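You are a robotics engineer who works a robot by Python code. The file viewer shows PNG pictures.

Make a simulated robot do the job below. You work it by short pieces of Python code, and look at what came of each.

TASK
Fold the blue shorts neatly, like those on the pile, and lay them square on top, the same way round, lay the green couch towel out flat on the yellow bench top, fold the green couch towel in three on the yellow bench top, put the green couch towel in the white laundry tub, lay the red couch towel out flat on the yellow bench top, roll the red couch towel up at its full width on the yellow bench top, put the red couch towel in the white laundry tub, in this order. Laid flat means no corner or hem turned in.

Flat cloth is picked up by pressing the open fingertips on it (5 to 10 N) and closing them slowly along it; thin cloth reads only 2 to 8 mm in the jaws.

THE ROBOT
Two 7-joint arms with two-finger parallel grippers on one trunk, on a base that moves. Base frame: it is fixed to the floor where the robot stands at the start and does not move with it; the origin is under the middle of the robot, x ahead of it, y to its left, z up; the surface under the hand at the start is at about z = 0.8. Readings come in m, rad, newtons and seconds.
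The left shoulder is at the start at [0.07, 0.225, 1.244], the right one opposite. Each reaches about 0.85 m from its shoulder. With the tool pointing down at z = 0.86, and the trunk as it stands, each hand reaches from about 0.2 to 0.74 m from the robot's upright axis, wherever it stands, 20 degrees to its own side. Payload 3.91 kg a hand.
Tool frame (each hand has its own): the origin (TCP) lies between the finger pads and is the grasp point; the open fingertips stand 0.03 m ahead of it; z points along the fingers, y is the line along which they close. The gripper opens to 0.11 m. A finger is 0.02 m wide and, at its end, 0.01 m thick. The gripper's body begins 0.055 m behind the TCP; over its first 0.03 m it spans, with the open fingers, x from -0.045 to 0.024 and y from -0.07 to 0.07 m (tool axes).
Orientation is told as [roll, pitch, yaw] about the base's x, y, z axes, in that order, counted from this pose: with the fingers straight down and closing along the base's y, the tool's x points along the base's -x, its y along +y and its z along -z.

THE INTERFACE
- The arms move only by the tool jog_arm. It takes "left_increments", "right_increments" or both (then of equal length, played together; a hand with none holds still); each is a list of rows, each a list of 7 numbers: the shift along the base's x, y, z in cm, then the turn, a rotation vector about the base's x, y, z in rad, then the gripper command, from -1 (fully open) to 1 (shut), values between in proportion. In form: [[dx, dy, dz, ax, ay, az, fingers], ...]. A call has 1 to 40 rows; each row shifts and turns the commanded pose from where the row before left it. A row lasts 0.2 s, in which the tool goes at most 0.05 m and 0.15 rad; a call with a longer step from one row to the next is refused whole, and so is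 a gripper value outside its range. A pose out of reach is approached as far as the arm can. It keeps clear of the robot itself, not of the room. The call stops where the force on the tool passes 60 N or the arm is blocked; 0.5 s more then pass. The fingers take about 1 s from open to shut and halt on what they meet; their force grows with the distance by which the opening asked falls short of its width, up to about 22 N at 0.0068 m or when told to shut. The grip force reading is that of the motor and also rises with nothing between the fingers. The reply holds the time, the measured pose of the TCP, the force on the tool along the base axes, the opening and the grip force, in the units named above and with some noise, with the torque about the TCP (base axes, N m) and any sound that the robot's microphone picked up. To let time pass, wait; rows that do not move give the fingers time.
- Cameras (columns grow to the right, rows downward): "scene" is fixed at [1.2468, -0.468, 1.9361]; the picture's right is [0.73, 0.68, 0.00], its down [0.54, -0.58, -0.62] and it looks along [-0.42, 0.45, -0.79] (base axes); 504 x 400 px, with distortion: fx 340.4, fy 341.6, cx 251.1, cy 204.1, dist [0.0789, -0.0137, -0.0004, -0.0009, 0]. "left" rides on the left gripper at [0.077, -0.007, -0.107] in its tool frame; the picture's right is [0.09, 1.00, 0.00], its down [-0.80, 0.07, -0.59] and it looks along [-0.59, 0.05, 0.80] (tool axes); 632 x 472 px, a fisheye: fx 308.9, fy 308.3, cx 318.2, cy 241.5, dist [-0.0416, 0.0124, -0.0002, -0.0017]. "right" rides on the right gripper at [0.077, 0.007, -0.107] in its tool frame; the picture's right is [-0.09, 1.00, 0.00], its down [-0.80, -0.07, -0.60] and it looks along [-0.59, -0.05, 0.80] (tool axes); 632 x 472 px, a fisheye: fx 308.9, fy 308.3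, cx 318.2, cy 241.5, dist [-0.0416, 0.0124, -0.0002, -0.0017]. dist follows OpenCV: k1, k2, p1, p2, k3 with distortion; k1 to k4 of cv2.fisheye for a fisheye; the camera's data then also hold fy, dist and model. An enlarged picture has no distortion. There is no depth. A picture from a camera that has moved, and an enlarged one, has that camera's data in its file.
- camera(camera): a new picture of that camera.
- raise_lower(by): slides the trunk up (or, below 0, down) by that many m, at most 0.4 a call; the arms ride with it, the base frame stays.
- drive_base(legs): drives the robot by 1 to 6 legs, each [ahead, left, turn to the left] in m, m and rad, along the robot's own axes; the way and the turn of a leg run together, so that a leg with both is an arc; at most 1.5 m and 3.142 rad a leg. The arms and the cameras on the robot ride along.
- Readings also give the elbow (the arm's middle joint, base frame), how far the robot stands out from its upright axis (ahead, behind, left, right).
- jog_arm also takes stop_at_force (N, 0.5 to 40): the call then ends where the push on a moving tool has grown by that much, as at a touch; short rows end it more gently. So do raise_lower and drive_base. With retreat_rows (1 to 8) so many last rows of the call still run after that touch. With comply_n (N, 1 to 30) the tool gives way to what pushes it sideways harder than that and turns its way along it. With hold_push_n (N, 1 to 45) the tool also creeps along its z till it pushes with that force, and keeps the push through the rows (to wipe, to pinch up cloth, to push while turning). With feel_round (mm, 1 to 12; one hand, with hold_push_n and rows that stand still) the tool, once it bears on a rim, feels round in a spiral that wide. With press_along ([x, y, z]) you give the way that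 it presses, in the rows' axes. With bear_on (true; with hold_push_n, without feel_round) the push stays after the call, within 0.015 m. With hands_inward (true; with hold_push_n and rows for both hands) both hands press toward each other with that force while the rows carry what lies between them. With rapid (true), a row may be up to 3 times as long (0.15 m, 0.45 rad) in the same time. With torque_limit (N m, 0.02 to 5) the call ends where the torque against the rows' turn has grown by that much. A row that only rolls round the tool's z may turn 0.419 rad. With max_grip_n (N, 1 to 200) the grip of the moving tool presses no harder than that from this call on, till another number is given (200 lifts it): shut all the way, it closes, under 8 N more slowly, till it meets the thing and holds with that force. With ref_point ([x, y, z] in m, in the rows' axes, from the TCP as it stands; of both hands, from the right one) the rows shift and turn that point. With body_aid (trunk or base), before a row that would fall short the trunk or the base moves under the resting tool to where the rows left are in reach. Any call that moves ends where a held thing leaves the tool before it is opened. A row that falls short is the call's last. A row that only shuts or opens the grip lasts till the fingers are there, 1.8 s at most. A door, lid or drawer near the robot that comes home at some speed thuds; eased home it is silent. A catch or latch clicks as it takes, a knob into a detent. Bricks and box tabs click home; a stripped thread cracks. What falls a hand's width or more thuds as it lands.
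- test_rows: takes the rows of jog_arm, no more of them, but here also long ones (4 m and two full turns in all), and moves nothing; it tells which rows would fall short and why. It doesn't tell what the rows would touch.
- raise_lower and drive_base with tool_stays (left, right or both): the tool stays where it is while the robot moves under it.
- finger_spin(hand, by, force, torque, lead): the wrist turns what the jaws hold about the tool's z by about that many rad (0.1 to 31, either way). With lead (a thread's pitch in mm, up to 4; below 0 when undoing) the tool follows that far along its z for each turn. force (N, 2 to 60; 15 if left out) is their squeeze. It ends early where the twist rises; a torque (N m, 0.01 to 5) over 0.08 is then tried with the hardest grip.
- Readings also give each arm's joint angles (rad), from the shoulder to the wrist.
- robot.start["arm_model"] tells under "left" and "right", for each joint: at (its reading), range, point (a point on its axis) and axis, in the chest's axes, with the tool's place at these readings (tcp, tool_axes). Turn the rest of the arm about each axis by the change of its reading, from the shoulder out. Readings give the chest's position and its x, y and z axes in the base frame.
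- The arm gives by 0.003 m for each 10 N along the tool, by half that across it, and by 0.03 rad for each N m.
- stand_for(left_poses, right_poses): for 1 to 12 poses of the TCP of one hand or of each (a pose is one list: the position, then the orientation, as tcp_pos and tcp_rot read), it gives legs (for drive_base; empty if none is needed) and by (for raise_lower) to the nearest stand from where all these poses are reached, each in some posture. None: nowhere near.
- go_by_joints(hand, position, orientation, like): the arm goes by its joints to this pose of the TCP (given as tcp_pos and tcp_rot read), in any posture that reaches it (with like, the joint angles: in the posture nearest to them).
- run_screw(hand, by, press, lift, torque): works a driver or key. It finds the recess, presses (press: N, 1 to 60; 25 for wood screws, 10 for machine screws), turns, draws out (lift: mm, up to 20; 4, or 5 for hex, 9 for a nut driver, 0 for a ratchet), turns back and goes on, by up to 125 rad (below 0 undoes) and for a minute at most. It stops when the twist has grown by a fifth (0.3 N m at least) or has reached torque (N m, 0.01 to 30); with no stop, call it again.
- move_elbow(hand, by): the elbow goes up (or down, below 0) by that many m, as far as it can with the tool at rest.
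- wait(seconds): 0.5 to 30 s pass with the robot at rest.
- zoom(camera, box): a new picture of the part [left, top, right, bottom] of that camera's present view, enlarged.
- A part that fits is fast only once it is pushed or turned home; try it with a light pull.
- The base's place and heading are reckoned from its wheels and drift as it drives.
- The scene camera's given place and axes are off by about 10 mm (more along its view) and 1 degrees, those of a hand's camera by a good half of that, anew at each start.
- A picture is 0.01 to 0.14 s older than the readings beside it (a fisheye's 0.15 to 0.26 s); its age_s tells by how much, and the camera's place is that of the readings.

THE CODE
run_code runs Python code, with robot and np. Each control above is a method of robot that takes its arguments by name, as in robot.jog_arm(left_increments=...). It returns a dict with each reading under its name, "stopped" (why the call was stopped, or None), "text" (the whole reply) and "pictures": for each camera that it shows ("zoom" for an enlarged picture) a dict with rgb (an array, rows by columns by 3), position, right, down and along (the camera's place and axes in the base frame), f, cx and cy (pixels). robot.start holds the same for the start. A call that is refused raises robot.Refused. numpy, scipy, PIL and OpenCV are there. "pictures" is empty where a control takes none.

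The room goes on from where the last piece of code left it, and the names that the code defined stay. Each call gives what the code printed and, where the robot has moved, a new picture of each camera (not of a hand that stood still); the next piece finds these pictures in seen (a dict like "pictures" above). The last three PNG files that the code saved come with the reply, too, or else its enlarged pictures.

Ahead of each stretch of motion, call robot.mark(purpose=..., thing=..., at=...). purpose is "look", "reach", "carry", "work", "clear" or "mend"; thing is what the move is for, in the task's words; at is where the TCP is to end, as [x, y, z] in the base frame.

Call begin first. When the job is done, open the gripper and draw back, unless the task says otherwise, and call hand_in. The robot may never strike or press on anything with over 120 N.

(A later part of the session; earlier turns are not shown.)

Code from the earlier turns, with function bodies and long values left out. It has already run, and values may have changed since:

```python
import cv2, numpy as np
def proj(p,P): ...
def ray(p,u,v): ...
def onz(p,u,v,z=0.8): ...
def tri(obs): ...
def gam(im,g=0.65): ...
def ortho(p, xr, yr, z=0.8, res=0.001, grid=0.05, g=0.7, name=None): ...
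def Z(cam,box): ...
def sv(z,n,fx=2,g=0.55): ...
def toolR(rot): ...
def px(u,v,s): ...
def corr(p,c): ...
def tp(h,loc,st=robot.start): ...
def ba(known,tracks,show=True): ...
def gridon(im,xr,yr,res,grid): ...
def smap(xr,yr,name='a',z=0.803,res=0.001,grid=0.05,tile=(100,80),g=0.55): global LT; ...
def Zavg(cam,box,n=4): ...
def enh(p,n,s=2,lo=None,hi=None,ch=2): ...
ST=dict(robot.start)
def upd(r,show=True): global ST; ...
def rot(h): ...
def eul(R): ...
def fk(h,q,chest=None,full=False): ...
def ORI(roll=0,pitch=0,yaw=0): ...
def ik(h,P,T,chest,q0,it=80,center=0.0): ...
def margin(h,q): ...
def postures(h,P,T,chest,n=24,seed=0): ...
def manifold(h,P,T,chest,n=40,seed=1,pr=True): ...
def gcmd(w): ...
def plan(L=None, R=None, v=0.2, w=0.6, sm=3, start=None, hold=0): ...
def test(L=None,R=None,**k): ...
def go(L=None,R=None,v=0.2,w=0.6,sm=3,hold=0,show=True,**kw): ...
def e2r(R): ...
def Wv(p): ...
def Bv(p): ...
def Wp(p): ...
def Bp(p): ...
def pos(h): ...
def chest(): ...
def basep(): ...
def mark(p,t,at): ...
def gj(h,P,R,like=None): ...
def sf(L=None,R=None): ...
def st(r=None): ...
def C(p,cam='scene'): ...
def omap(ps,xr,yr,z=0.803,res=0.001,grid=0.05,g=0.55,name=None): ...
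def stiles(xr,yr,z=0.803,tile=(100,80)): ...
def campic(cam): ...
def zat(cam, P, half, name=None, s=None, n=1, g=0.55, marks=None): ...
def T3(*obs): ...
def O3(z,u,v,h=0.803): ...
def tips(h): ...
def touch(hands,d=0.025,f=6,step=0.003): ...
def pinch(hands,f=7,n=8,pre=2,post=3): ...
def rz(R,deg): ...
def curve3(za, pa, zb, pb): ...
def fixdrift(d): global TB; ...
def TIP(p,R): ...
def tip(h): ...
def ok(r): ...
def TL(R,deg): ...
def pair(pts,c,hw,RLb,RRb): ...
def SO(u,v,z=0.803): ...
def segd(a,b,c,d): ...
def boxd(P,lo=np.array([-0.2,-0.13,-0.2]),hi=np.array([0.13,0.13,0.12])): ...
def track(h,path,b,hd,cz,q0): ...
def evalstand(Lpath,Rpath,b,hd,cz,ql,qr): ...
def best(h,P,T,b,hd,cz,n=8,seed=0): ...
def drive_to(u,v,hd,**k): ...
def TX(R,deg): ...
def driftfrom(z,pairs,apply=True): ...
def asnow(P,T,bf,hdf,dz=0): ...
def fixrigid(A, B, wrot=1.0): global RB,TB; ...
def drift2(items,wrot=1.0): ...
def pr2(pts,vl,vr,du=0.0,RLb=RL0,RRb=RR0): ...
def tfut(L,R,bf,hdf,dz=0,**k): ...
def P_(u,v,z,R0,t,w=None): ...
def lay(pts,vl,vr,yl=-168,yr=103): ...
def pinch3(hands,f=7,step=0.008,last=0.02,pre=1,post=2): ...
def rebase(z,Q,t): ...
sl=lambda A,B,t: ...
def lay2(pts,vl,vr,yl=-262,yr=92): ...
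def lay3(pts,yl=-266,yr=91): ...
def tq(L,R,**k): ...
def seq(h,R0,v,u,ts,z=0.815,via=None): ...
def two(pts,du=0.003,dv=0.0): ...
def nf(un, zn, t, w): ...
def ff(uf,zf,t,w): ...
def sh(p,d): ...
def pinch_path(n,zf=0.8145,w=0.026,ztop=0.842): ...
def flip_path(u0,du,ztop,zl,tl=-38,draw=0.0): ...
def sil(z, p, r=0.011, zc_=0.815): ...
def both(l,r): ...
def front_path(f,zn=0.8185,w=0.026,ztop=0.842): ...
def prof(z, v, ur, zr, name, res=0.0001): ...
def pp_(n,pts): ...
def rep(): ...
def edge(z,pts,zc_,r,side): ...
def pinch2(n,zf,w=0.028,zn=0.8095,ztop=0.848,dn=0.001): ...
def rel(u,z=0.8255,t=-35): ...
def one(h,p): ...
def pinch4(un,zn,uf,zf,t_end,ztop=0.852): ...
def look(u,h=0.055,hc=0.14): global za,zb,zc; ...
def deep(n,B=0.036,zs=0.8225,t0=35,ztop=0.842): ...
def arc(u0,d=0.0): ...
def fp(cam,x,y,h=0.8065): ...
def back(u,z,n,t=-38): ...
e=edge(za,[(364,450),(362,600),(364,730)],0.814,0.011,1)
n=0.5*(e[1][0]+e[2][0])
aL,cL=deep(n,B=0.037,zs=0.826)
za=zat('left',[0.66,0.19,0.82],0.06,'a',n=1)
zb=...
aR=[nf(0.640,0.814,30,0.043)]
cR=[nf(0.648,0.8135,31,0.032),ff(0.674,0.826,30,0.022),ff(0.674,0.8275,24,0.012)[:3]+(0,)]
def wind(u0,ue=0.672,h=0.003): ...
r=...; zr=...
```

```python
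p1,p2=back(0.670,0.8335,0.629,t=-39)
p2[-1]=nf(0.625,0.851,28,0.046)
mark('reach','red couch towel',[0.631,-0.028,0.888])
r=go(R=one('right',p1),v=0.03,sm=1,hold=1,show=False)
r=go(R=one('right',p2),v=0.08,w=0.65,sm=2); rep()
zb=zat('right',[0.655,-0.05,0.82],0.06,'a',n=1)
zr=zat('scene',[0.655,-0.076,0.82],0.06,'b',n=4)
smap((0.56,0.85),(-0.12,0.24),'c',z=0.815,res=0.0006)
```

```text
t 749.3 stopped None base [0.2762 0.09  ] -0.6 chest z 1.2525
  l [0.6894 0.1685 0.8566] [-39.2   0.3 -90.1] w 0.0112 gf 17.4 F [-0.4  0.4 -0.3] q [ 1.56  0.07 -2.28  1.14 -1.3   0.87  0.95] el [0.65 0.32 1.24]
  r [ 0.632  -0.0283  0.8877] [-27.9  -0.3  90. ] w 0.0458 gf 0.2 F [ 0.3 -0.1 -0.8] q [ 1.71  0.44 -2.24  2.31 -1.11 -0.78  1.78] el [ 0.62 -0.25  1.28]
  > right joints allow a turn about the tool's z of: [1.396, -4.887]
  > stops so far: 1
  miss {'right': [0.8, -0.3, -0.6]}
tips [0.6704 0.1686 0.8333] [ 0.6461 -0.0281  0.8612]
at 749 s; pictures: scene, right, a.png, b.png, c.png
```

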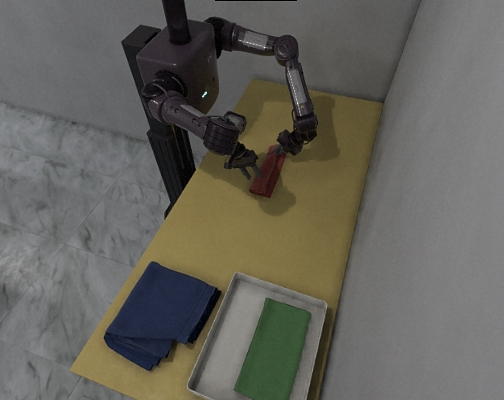

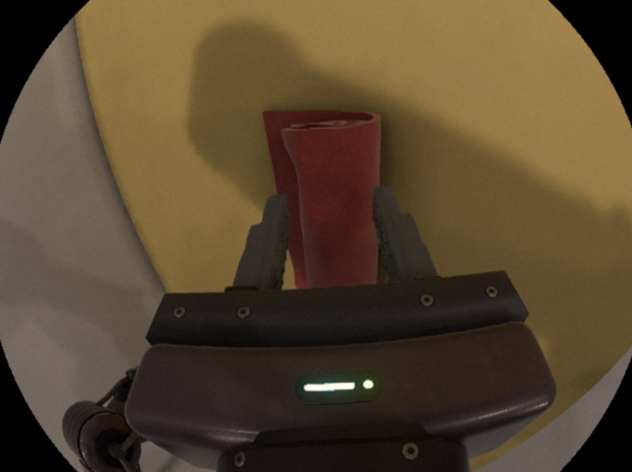

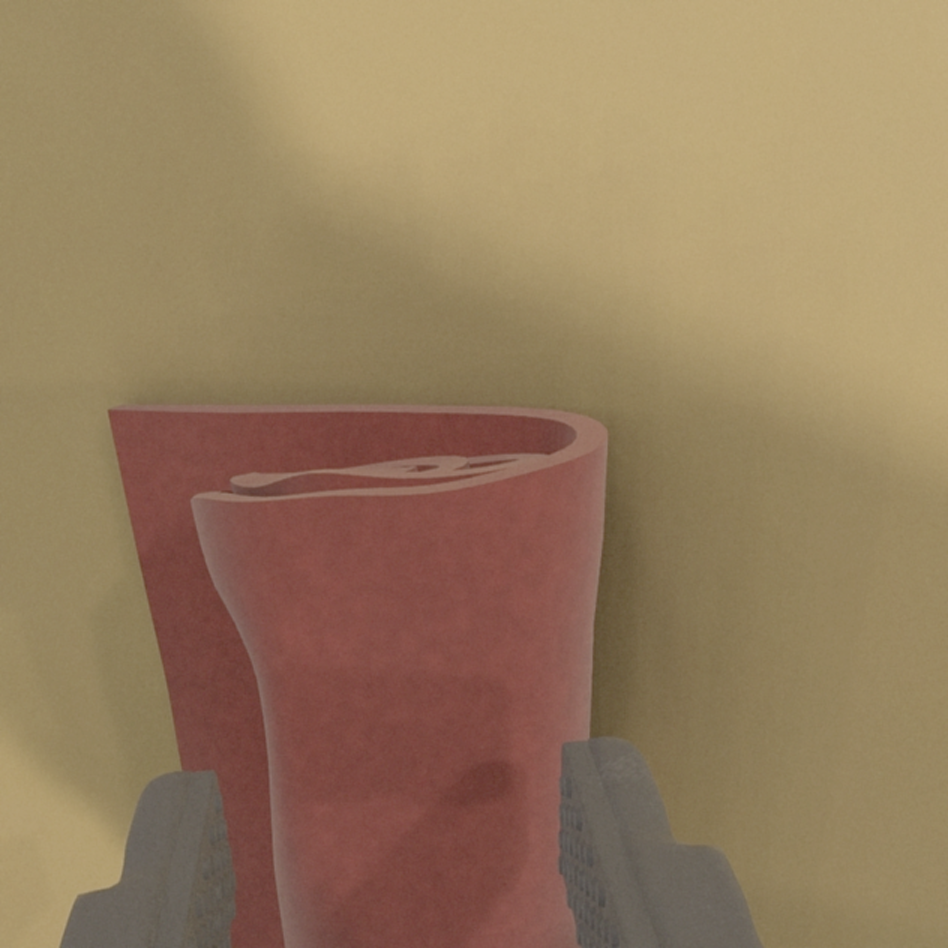

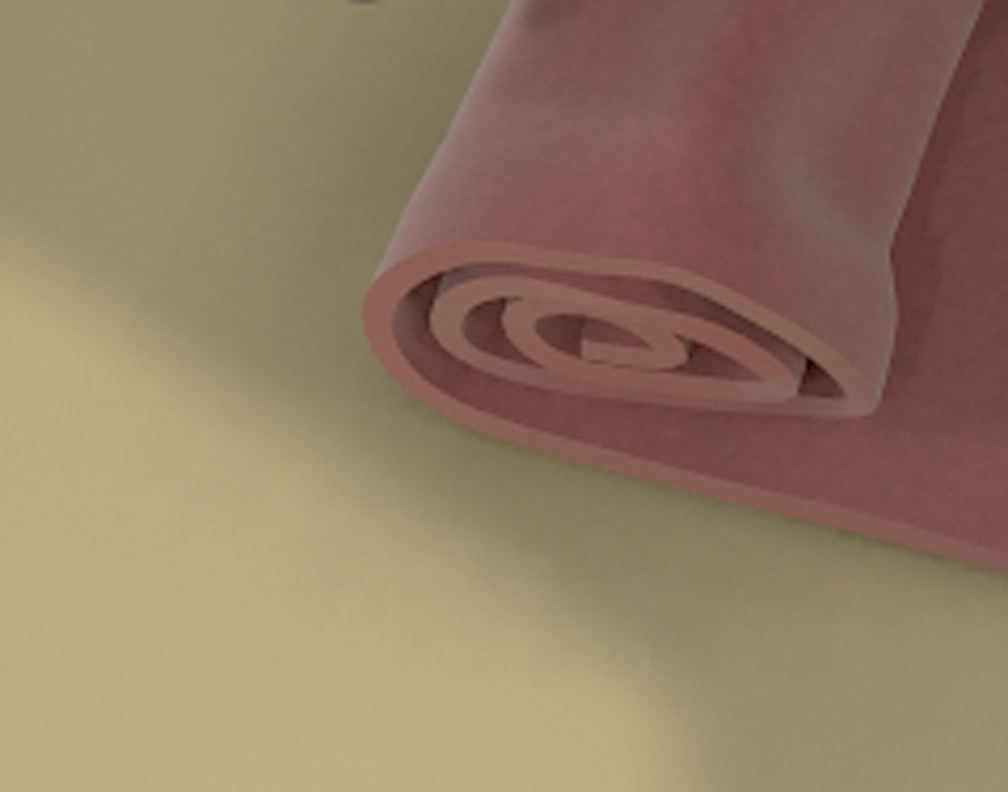

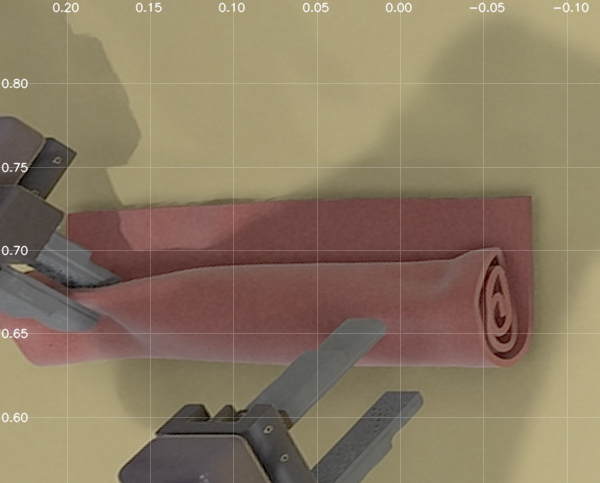

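```python
e=edge(zb,[(607,440),(597,590),(590,730)],0.816,0.012,1); print('nose',e)
print('front',edge(zb,[(192,500),(252,660),(272,800)],0.826,0.014,-1))
n=0.5*(e[1][0]+e[2][0]); assert 0.62<n<0.638
aR,cR=deep(n,B=0.039,zs=0.8285)
cR[1]=nf(n+0.015,0.8115,37,0.027); cR[2]=ff(n+0.036,0.830,26,0.014)[:3]+(0,)
print(np.round(aR+cR,4))
r=go(R=one('right',aR[1:]),v=0.07,w=0.6,sm=2,show=False)
mark('work','red couch towel',[n+0.017,-0.028,0.854])
r=go(R=one('right',cR),v=0.025,w=0.4,sm=1,hold=3); rep()
zr=zat('scene',[0.655,-0.076,0.82],0.06,'b',n=4)
if ST['right_grip_width']>0.009 and not r['stopped']:
    p1,p2=back(0.670,0.8335,0.629,t=-39)
    p2[-1]=nf(0.625,0.851,28,0.046)
    mark('reach','red couch towel',[0.631,0.168,0.888])
    r=go(L=one('left',p1),v=0.03,sm=1,hold=1,show=False)
    r=go(L=one('left',p2),v=0.08,w=0.65,sm=2); rep()
    za=zat('left',[0.655,0.19,0.82],0.06,'a',n=1)
smap((0.56,0.85),(-0.12,0.24),'c',z=0.815,res=0.0006)
```

```text
nose [[0.6307, -0.067], [0.6316, -0.046], [0.6321, -0.022]]
front [[0.6994, -0.059], [0.6923, -0.032], [0.6927, -0.005]]
[[ 0.6499  0.8537 28.      0.0501]
 [ 0.6504  0.8239 35.      0.0501]
 [ 0.6534  0.8204 35.      0.0381]
 [ 0.6576  0.8196 37.      0.027 ]
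 [ 0.6616  0.8269 26.      0.    ]]
t 752.2 stopped None base [0.2762 0.09  ] -0.6 chest z 1.254
  l [0.6893 0.1685 0.8566] [-39.2   0.3 -90.1] w 0.0112 gf 18.0 F [-0.2  1.  -1.1] q [ 1.56  0.07 -2.28  1.13 -1.3   0.87  0.95] el [0.65 0.32 1.24]
  r [ 0.6481 -0.0273  0.8543] [-26.1   0.2  90.2] w 0.0138 gf 21.5 F [ 1.   0.4 -0.5] q [ 1.59  0.49 -2.23  2.18 -1.01 -0.8   1.57] el [ 0.62 -0.27  1.25]
  > left_mean force: [-0.69, 0.7, -1.09]
  > right_mean force: [-0.27, 0.6, 0.29]
  > right joints allow a turn about the tool's z of: [1.745, -4.712]
  > stops so far: 1
  miss {'right': [-0.4, 0.7, 0.4]}
tips [0.6703 0.1687 0.8333] [ 0.6613 -0.0273  0.8274]
t 755.4 stopped None base [0.2762 0.09  ] -0.6 chest z 1.2541
  l [0.6316 0.1675 0.8888] [ 27.8  -0.2 -90. ] w 0.0463 gf 0.0 F [ 2.7 -0.6 -0.8] q [ 1.69  0.27 -2.19  2.25 -1.21 -0.72  1.97] el [0.64 0.38 1.28]
  r [ 0.6481 -0.0272  0.8544] [-26.1   0.2  90.2] w 0.0138 gf 21.7 F [1.2 0.4 0.6] q [ 1.59  0.49 -2.23  2.18 -1.01 -0.8   1.57] el [ 0.62 -0.27  1.25]
  > left joints allow a turn about the tool's z of: [5.236, -1.047]
  > stops so far: 1
  miss {'left': [0.4, -0.5, 0.5]}
tips [0.6456 0.1674 0.8623] [ 0.6613 -0.0272  0.8275]
at 755 s; pictures: scene, right, left, b.png, a.png, c.png
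```

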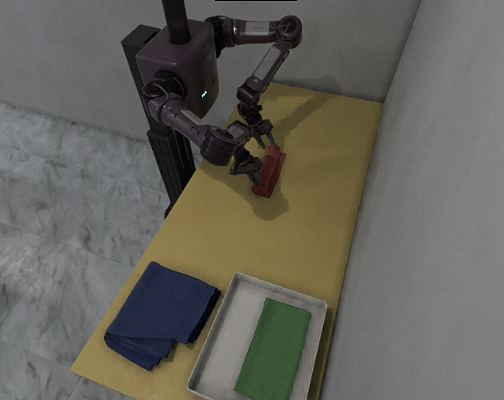

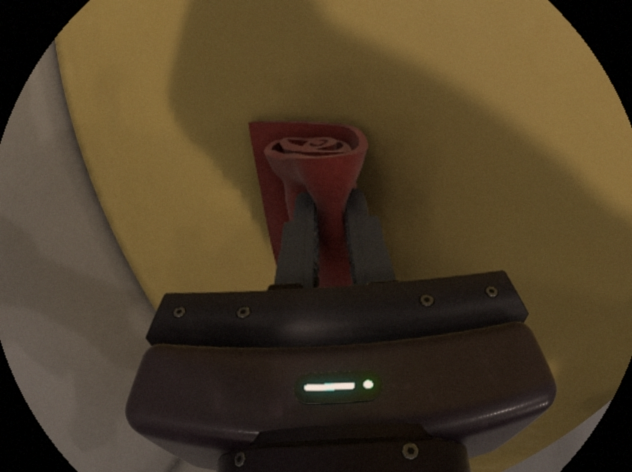

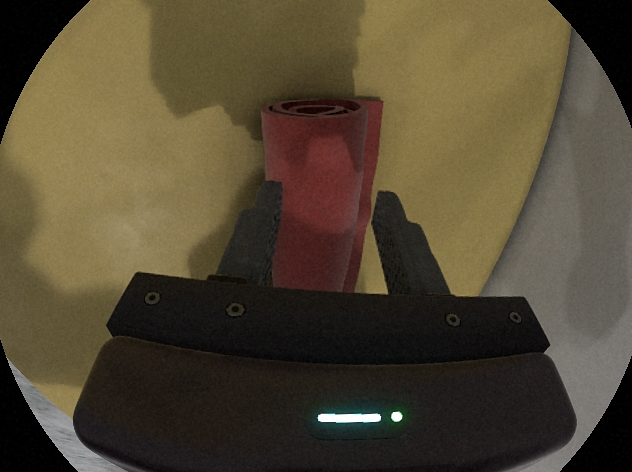

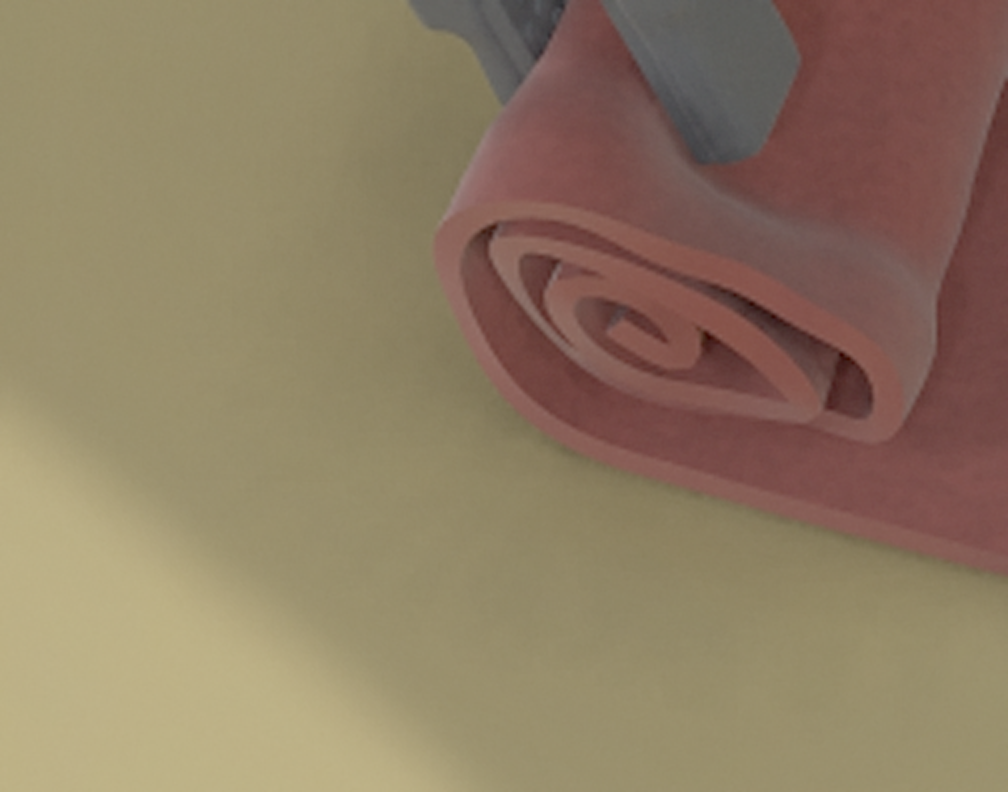

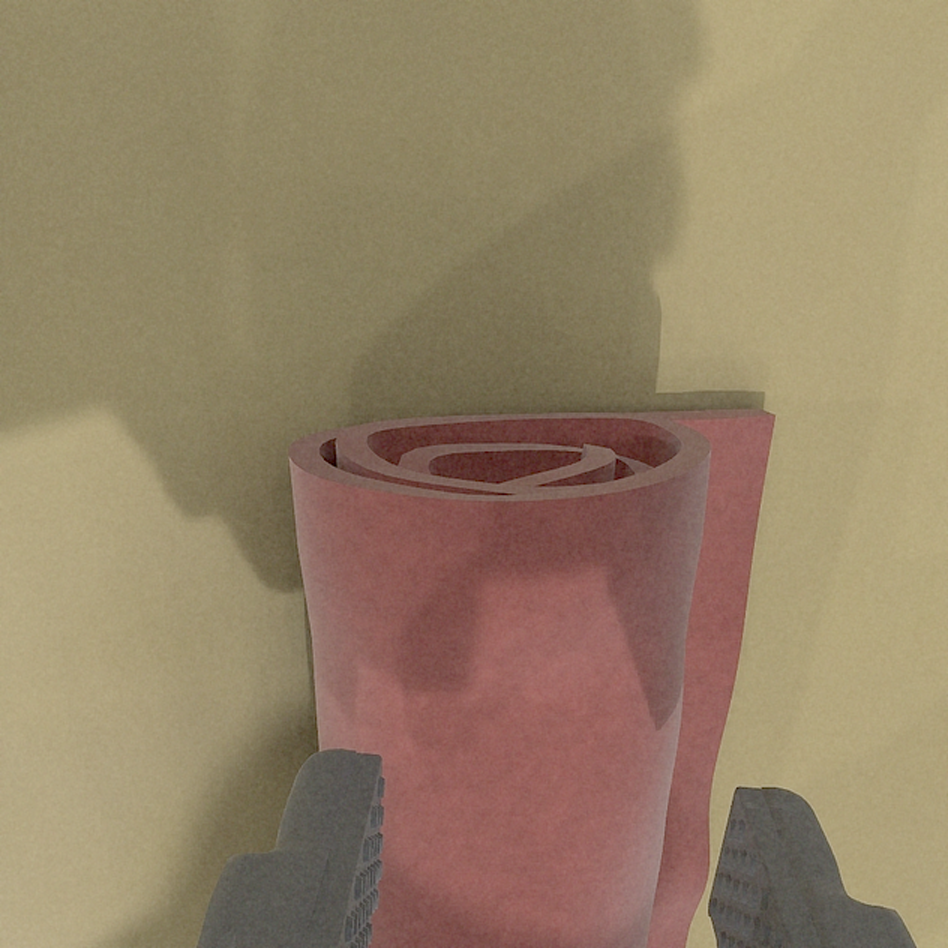

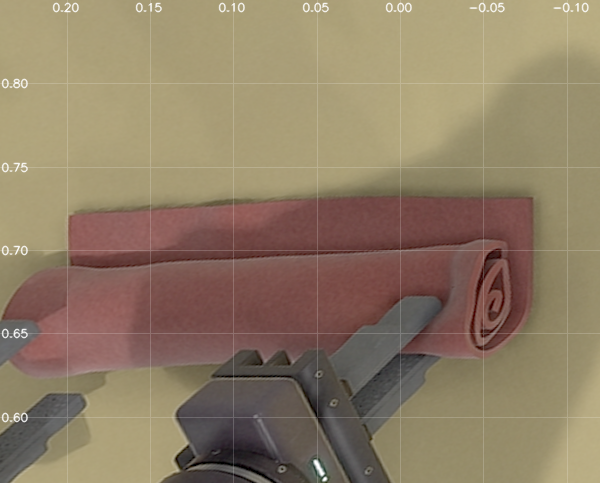

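```python
e=edge(za,[(290,455),(309,600),(319,740)],0.818,0.014,1); print('nose',e)
print('front',edge(za,[(711,450),(684,660),(665,830)],0.828,0.016,-1))
n=0.5*(e[1][0]+e[2][0]); assert 0.618<n<0.634
aL,cL=deep(n,B=0.039,zs=0.8285)
cL[1]=nf(n+0.015,0.8115,37,0.027); cL[2]=ff(n+0.036,0.830,26,0.014)[:3]+(0,)
r=go(L=one('left',aL[1:]),v=0.07,w=0.6,sm=2,show=False)
mark('work','red couch towel',[n+0.017,0.168,0.854])
r=go(L=one('left',cL),v=0.025,w=0.4,sm=1,hold=3); rep()
za=zat('left',[0.655,0.19,0.82],0.06,'a',n=1)
def arc2(u0,ue): 
    d=ue-u0; return [(u0+0.13*d,0.840,7,0),(u0+0.40*d,0.849,-14,0),(u0+0.73*d,0.846,-30,0),(ue,0.834,-39,0)]
if ST['left_grip_width']>0.009 and not r['stopped']:
    L,R=both(arc2(tip('left')[0],0.714),arc2(tip('right')[0],0.720))
    if 'every row' in test(L,R,v=0.05,w=0.5,sm=2)['text']:
        mark('work','red couch towel',[0.736,0.07,0.857])
        r=go(L,R,v=0.05,w=0.5,sm=2); rep()
        zr=zat('scene',[0.70,-0.076,0.82],0.06,'b',n=4)
        smap((0.56,0.85),(-0.12,0.24),'c',z=0.815,res=0.0006)
```

```text
nose [[0.6241, 0.206], [0.6264, 0.186], [0.6277, 0.163]]
front [[0.6928, 0.208], [0.6954, 0.174], [0.6988, 0.14]]
t 758.8 stopped None base [0.2762 0.09  ] -0.6 chest z 1.2536
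  l [0.6427 0.1683 0.8538] [ 25.9  -0.2 -90. ] w 0.0148 gf 20.2 F [ 0.6 -0.3  0. ] q [ 1.63  0.3  -2.25  2.15 -1.07 -0.74  1.8 ] el [0.64 0.38 1.26]
  r [ 0.6481 -0.0272  0.8544] [-26.1   0.2  90.2] w 0.0138 gf 21.5 F [ 0.3  0.5 -0.7] q [ 1.59  0.49 -2.22  2.18 -1.01 -0.8   1.57] el [ 0.62 -0.27  1.25]
  > left_mean force: [0.22, 0.09, -0.23]
  > right_mean force: [-0.02, 0.59, -0.73]
  > left joints allow a turn about the tool's z of: [5.061, -1.571]
  > stops so far: 1
  miss {'left': [-0.9, 0.3, -0.1]}
tips [0.6558 0.1682 0.8268] [ 0.6613 -0.0272  0.8275]
14 rows: every row is in reach
t 763.2 stopped None base [0.2762 0.09  ] -0.6 chest z 1.2536
  l [0.7341 0.1673 0.8575] [-39.   -0.1 -90.2] w 0.0143 gf 18.8 F [-2.1  0.3 -0.2] q [ 1.55 -0.12 -2.51  0.85 -1.28  1.14  0.81] el [0.65 0.26 1.23]
  r [ 0.7377 -0.0285  0.8575] [38.8  0.  89.7] w 0.013 gf 19.5 F [0.1 0.2 0.4] q [ 1.5  -0.09 -2.49  0.76 -1.44  1.09  0.61] el [ 0.64 -0.1   1.22]
  > left joints allow a turn about the tool's z of: [3.84, 0.0]
  > right joints allow a turn about the tool's z of: [2.443, -3.665]
  > stops so far: 1
  miss {'left': [1.2, -0.7, 0.2], 'right': [-1.2, -0.5, 0.2]}
tips [0.7152 0.1673 0.8342] [ 0.7189 -0.0284  0.8341]
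at 763 s; pictures: scene, right, left, a.png, b.png, c.png
```

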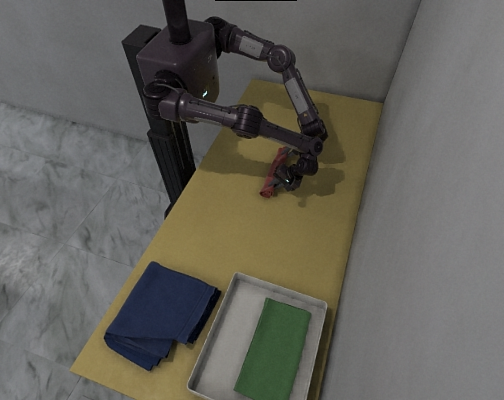

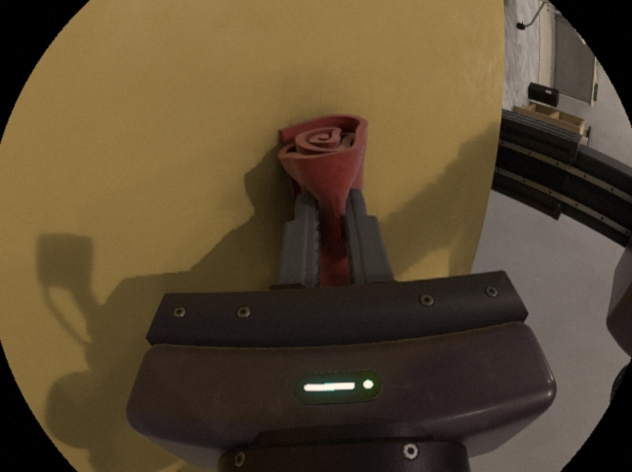

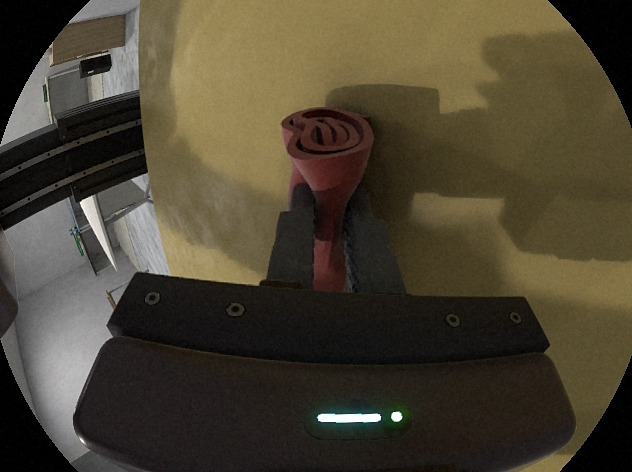

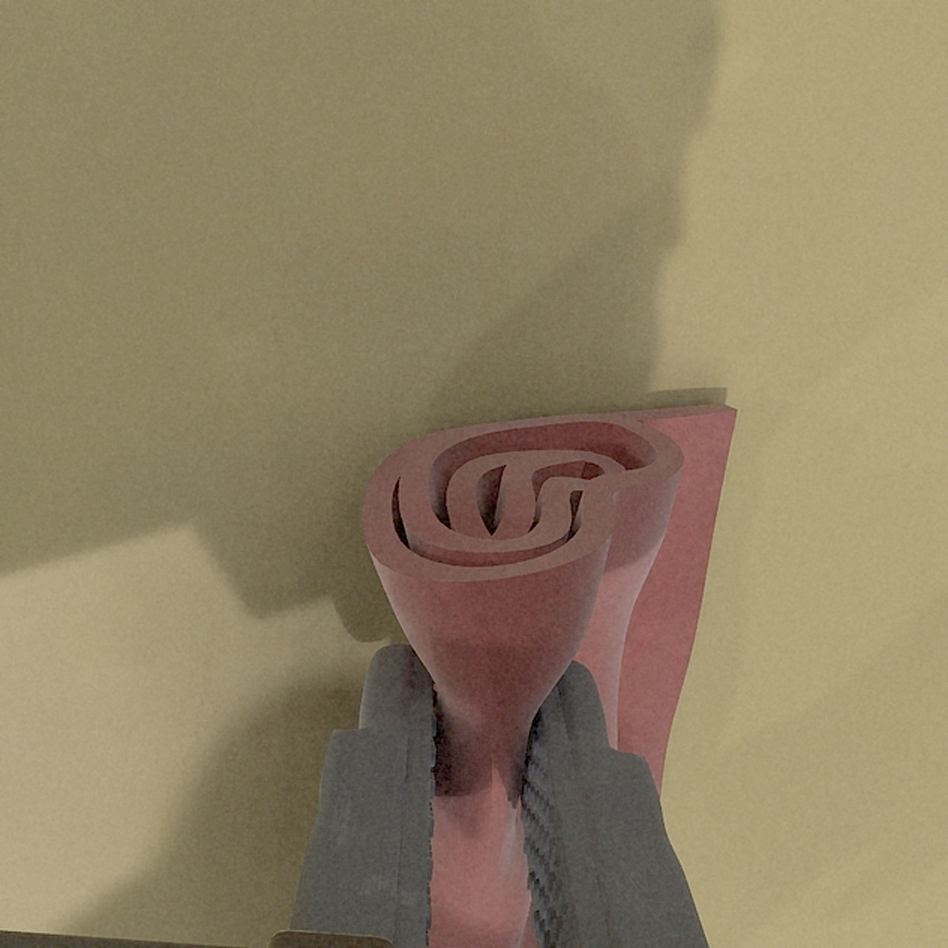

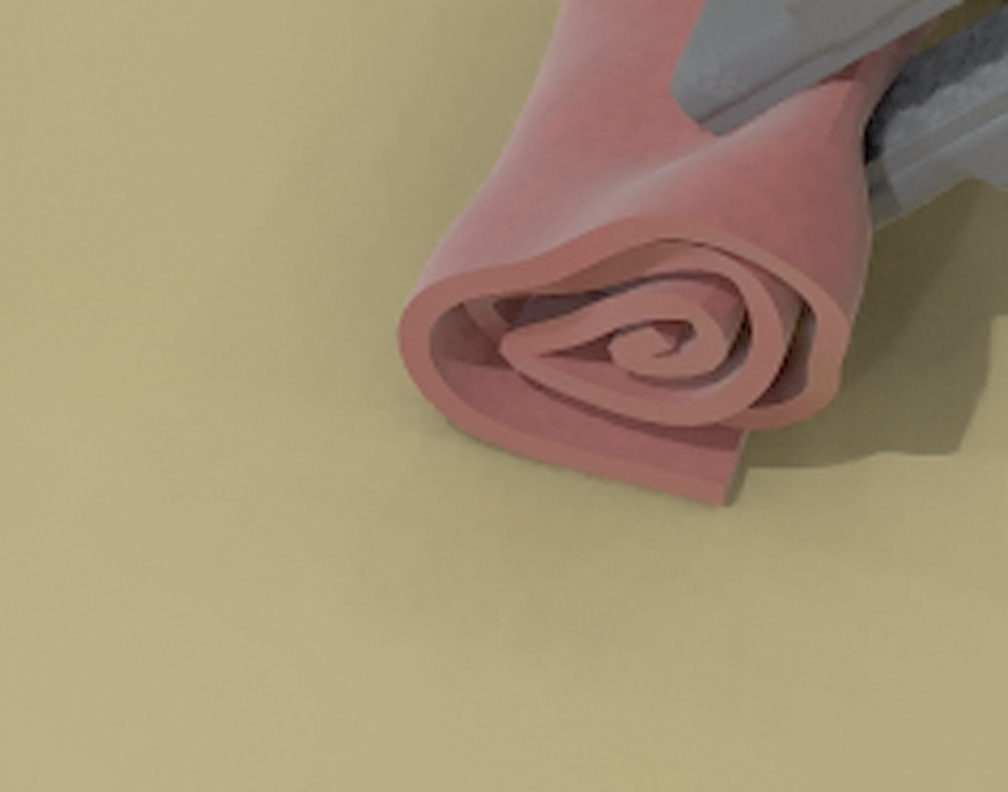

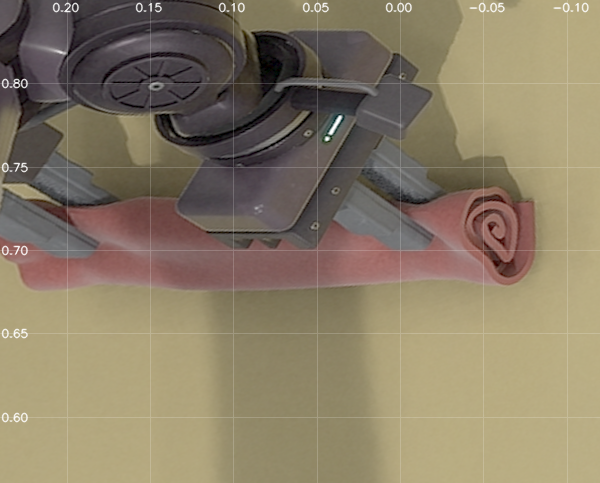

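```python
def back2(u,z,uc,t=-39):
    a=np.radians(t); uf=u+0.0065*np.cos(a); zf=z+0.0065*np.sin(a)
    p1=[ff(uf+0.003,zf-0.001,t,0.032)]
    p2=[(u+0.006,z+0.022,t+11,0.046),(u-0.006,z+0.036,-4,0.064),(uc-0.010,0.870,24,0.080)]
    return p1,p2
p1,p2=back2(0.719,0.834,0.706)
R=one('right',p1+p2)
if 'every row' in test(None,R)['text']:
    mark('reach','red couch towel',[0.684,-0.028,0.897])
    r=go(R=one('right',p1),v=0.03,sm=1,hold=1,show=False)
    r=go(R=one('right',p2),v=0.08,w=0.65,sm=2); rep()
    zb=zat('right',[0.705,-0.05,0.82],0.07,'a',n=1)
    zr=zat('scene',[0.705,-0.076,0.82],0.06,'b',n=4)
    smap((0.56,0.85),(-0.12,0.24),'c',z=0.815,res=0.0006)
```

```text
13 rows: every row is in reach
t 768.0 stopped None base [0.2762 0.09  ] -0.6 chest z 1.2536
  l [0.7338 0.1672 0.8575] [-39.1   0.  -90.2] w 0.0143 gf 18.6 F [-1.8  1.3 -0.6] q [ 1.55 -0.12 -2.52  0.85 -1.28  1.14  0.81] el [0.65 0.26 1.23]
  r [ 0.6843 -0.0281  0.8978] [-23.9  -0.3  89.7] w 0.0783 gf 0.1 F [-0.3 -0.9  2. ] q [ 1.77  0.52 -2.2   2.18 -1.02 -0.57  1.56] el [ 0.61 -0.27  1.29]
  > right joints allow a turn about the tool's z of: [1.571, -4.712]
  > stops so far: 1
  miss {'right': [0.5, -0.1, 0.4]}
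tips [0.7149 0.1673 0.8342] [ 0.6964 -0.0281  0.8704]
at 768 s; pictures: scene, right, a.png, b.png, c.png
```

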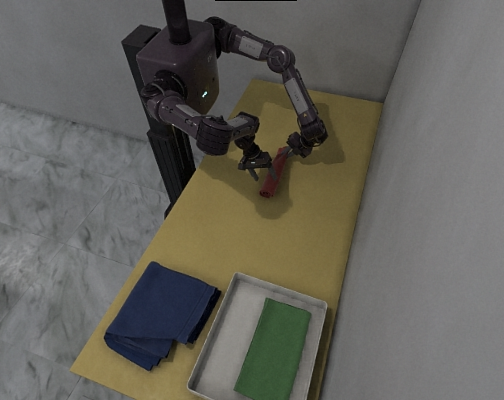

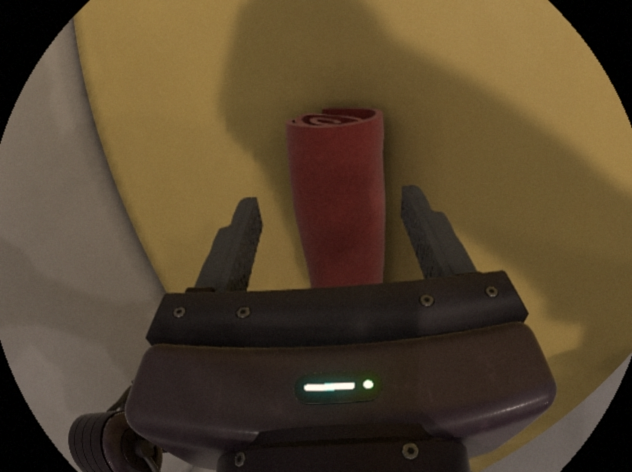

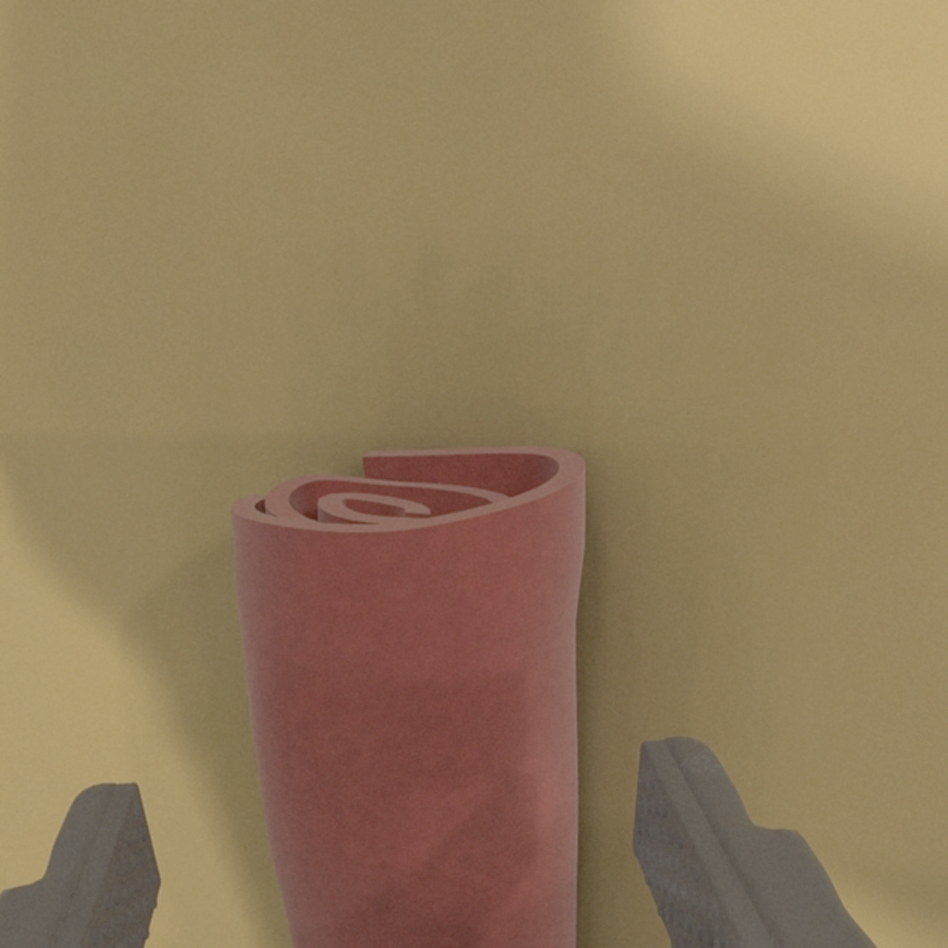

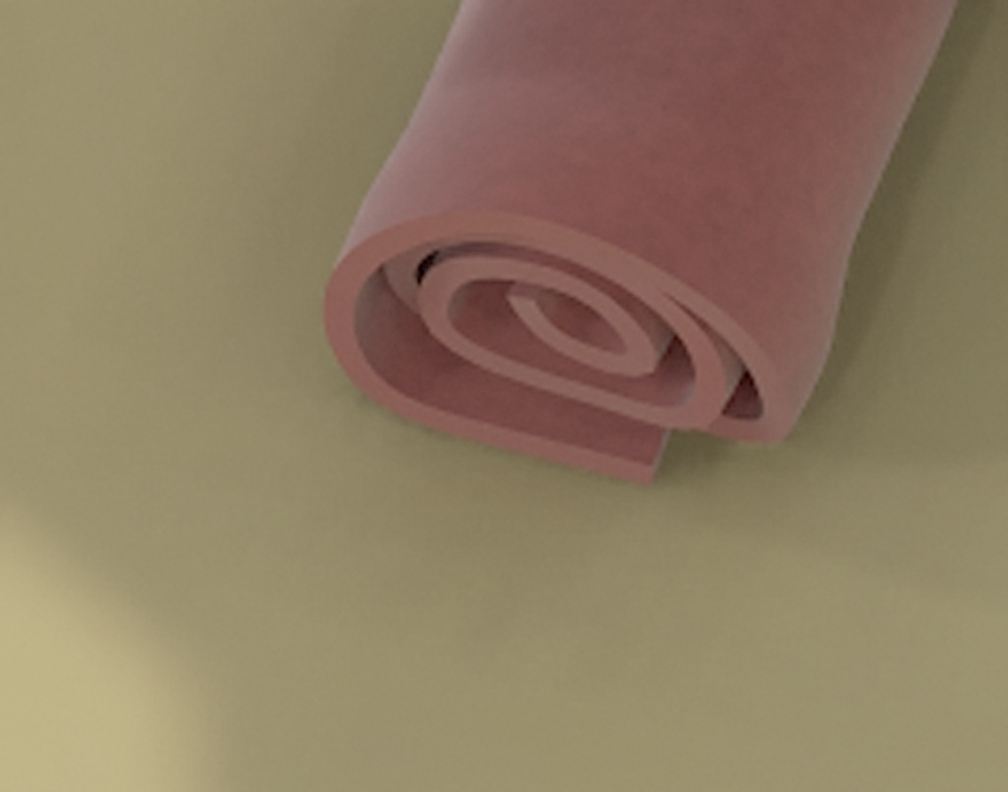

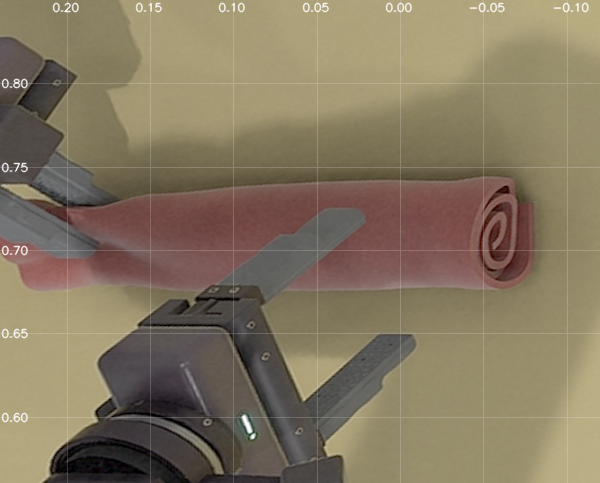

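```python
p1,p2=back2(0.715,0.834,0.706)
L=one('left',p1+p2)
if 'every row' in test(L,None)['text']:
    mark('clear','red couch towel',[0.684,0.168,0.897])
    r=go(L=one('left',p1),v=0.03,sm=1,hold=1,show=False)
    r=go(L=one('left',p2),v=0.08,w=0.65,sm=2); rep()
    upd(robot.wait(seconds=2.0),show=False)
    za=zat('left',[0.705,0.19,0.82],0.07,'a',n=1)
    zr=zat('scene',[0.705,-0.076,0.82],0.06,'b',n=4)
    smap((0.56,0.85),(-0.12,0.26),'c',z=0.815,res=0.0006)
```

```text
13 rows: every row is in reach
t 772.0 stopped None base [0.2762 0.09  ] -0.6 chest z 1.2533
  l [0.6847 0.1681 0.898 ] [ 24.3   0.  -89.9] w 0.0783 gf 0.0 F [-0.1  1.  -1. ] q [ 1.76  0.38 -2.17  2.13 -1.08 -0.55  1.7 ] el [0.63 0.41 1.3 ]
  r [ 0.6842 -0.0278  0.898 ] [-23.9  -0.3  89.7] w 0.0783 gf 0.1 F [-1.1  0.1  0.1] q [ 1.77  0.52 -2.2   2.18 -1.02 -0.57  1.55] el [ 0.61 -0.27  1.29]
  > left joints allow a turn about the tool's z of: [4.887, -1.396]
  > stops so far: 1
  miss {'left': [0.9, 0.1, 0.6]}
tips [0.697  0.1681 0.8707] [ 0.6964 -0.0277  0.8706]
at 774 s; pictures: scene, left, a.png, b.png, c.png
```

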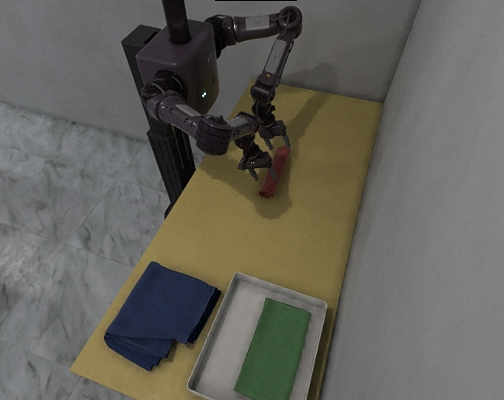

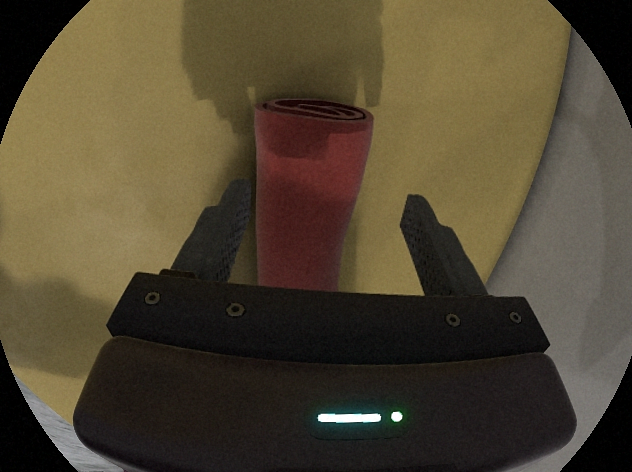

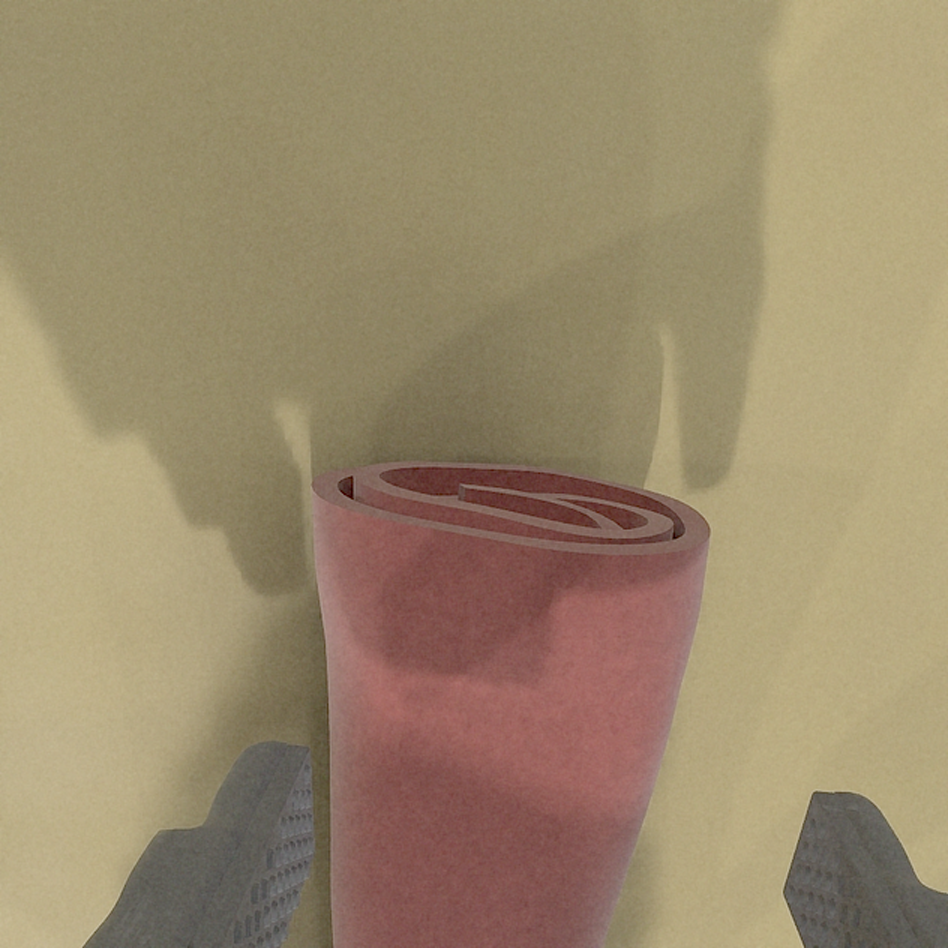

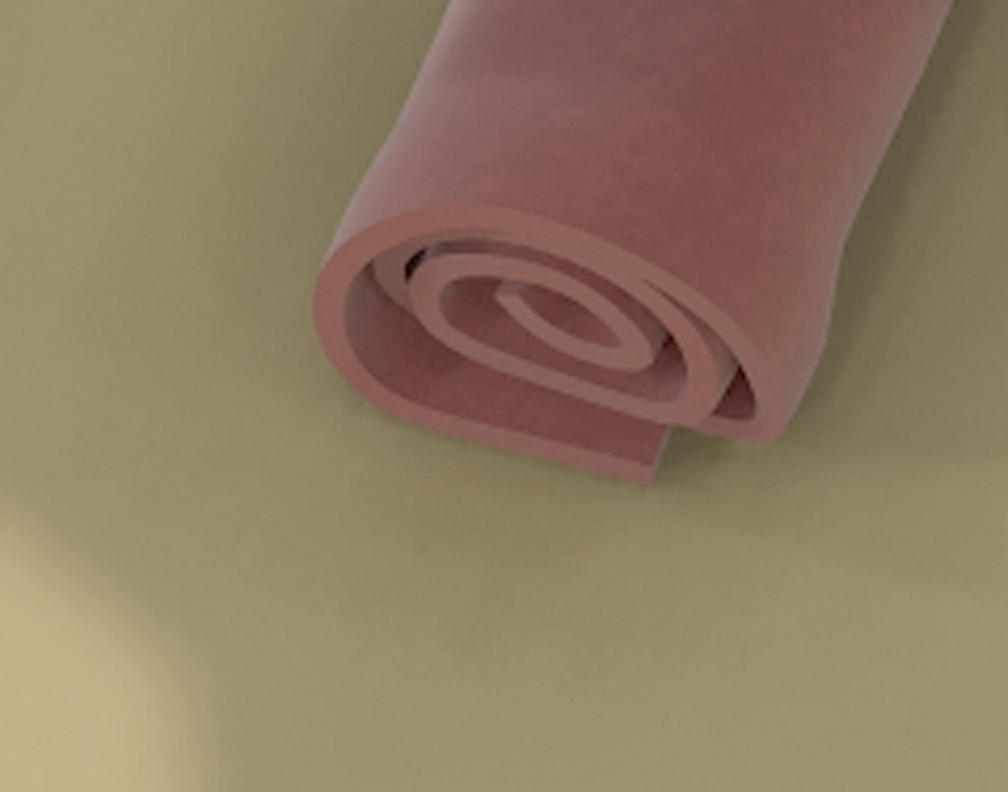

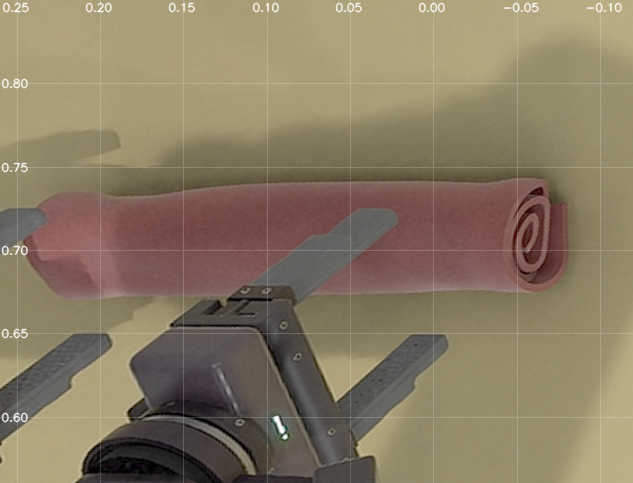

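```python
zb=zat('right',[0.705,-0.06,0.825],0.05,'a',n=2)
zr=zat('scene',[0.705,-0.076,0.825],0.05,'b',n=6)
print(zr['position'],zb['position'],za['position'])
```

```text
[ 0.9758 -0.932   1.9536] [ 0.6365 -0.1124  1.0012] [0.6306 0.2419 0.9893]
at 774 s; pictures: a.png, b.png
```

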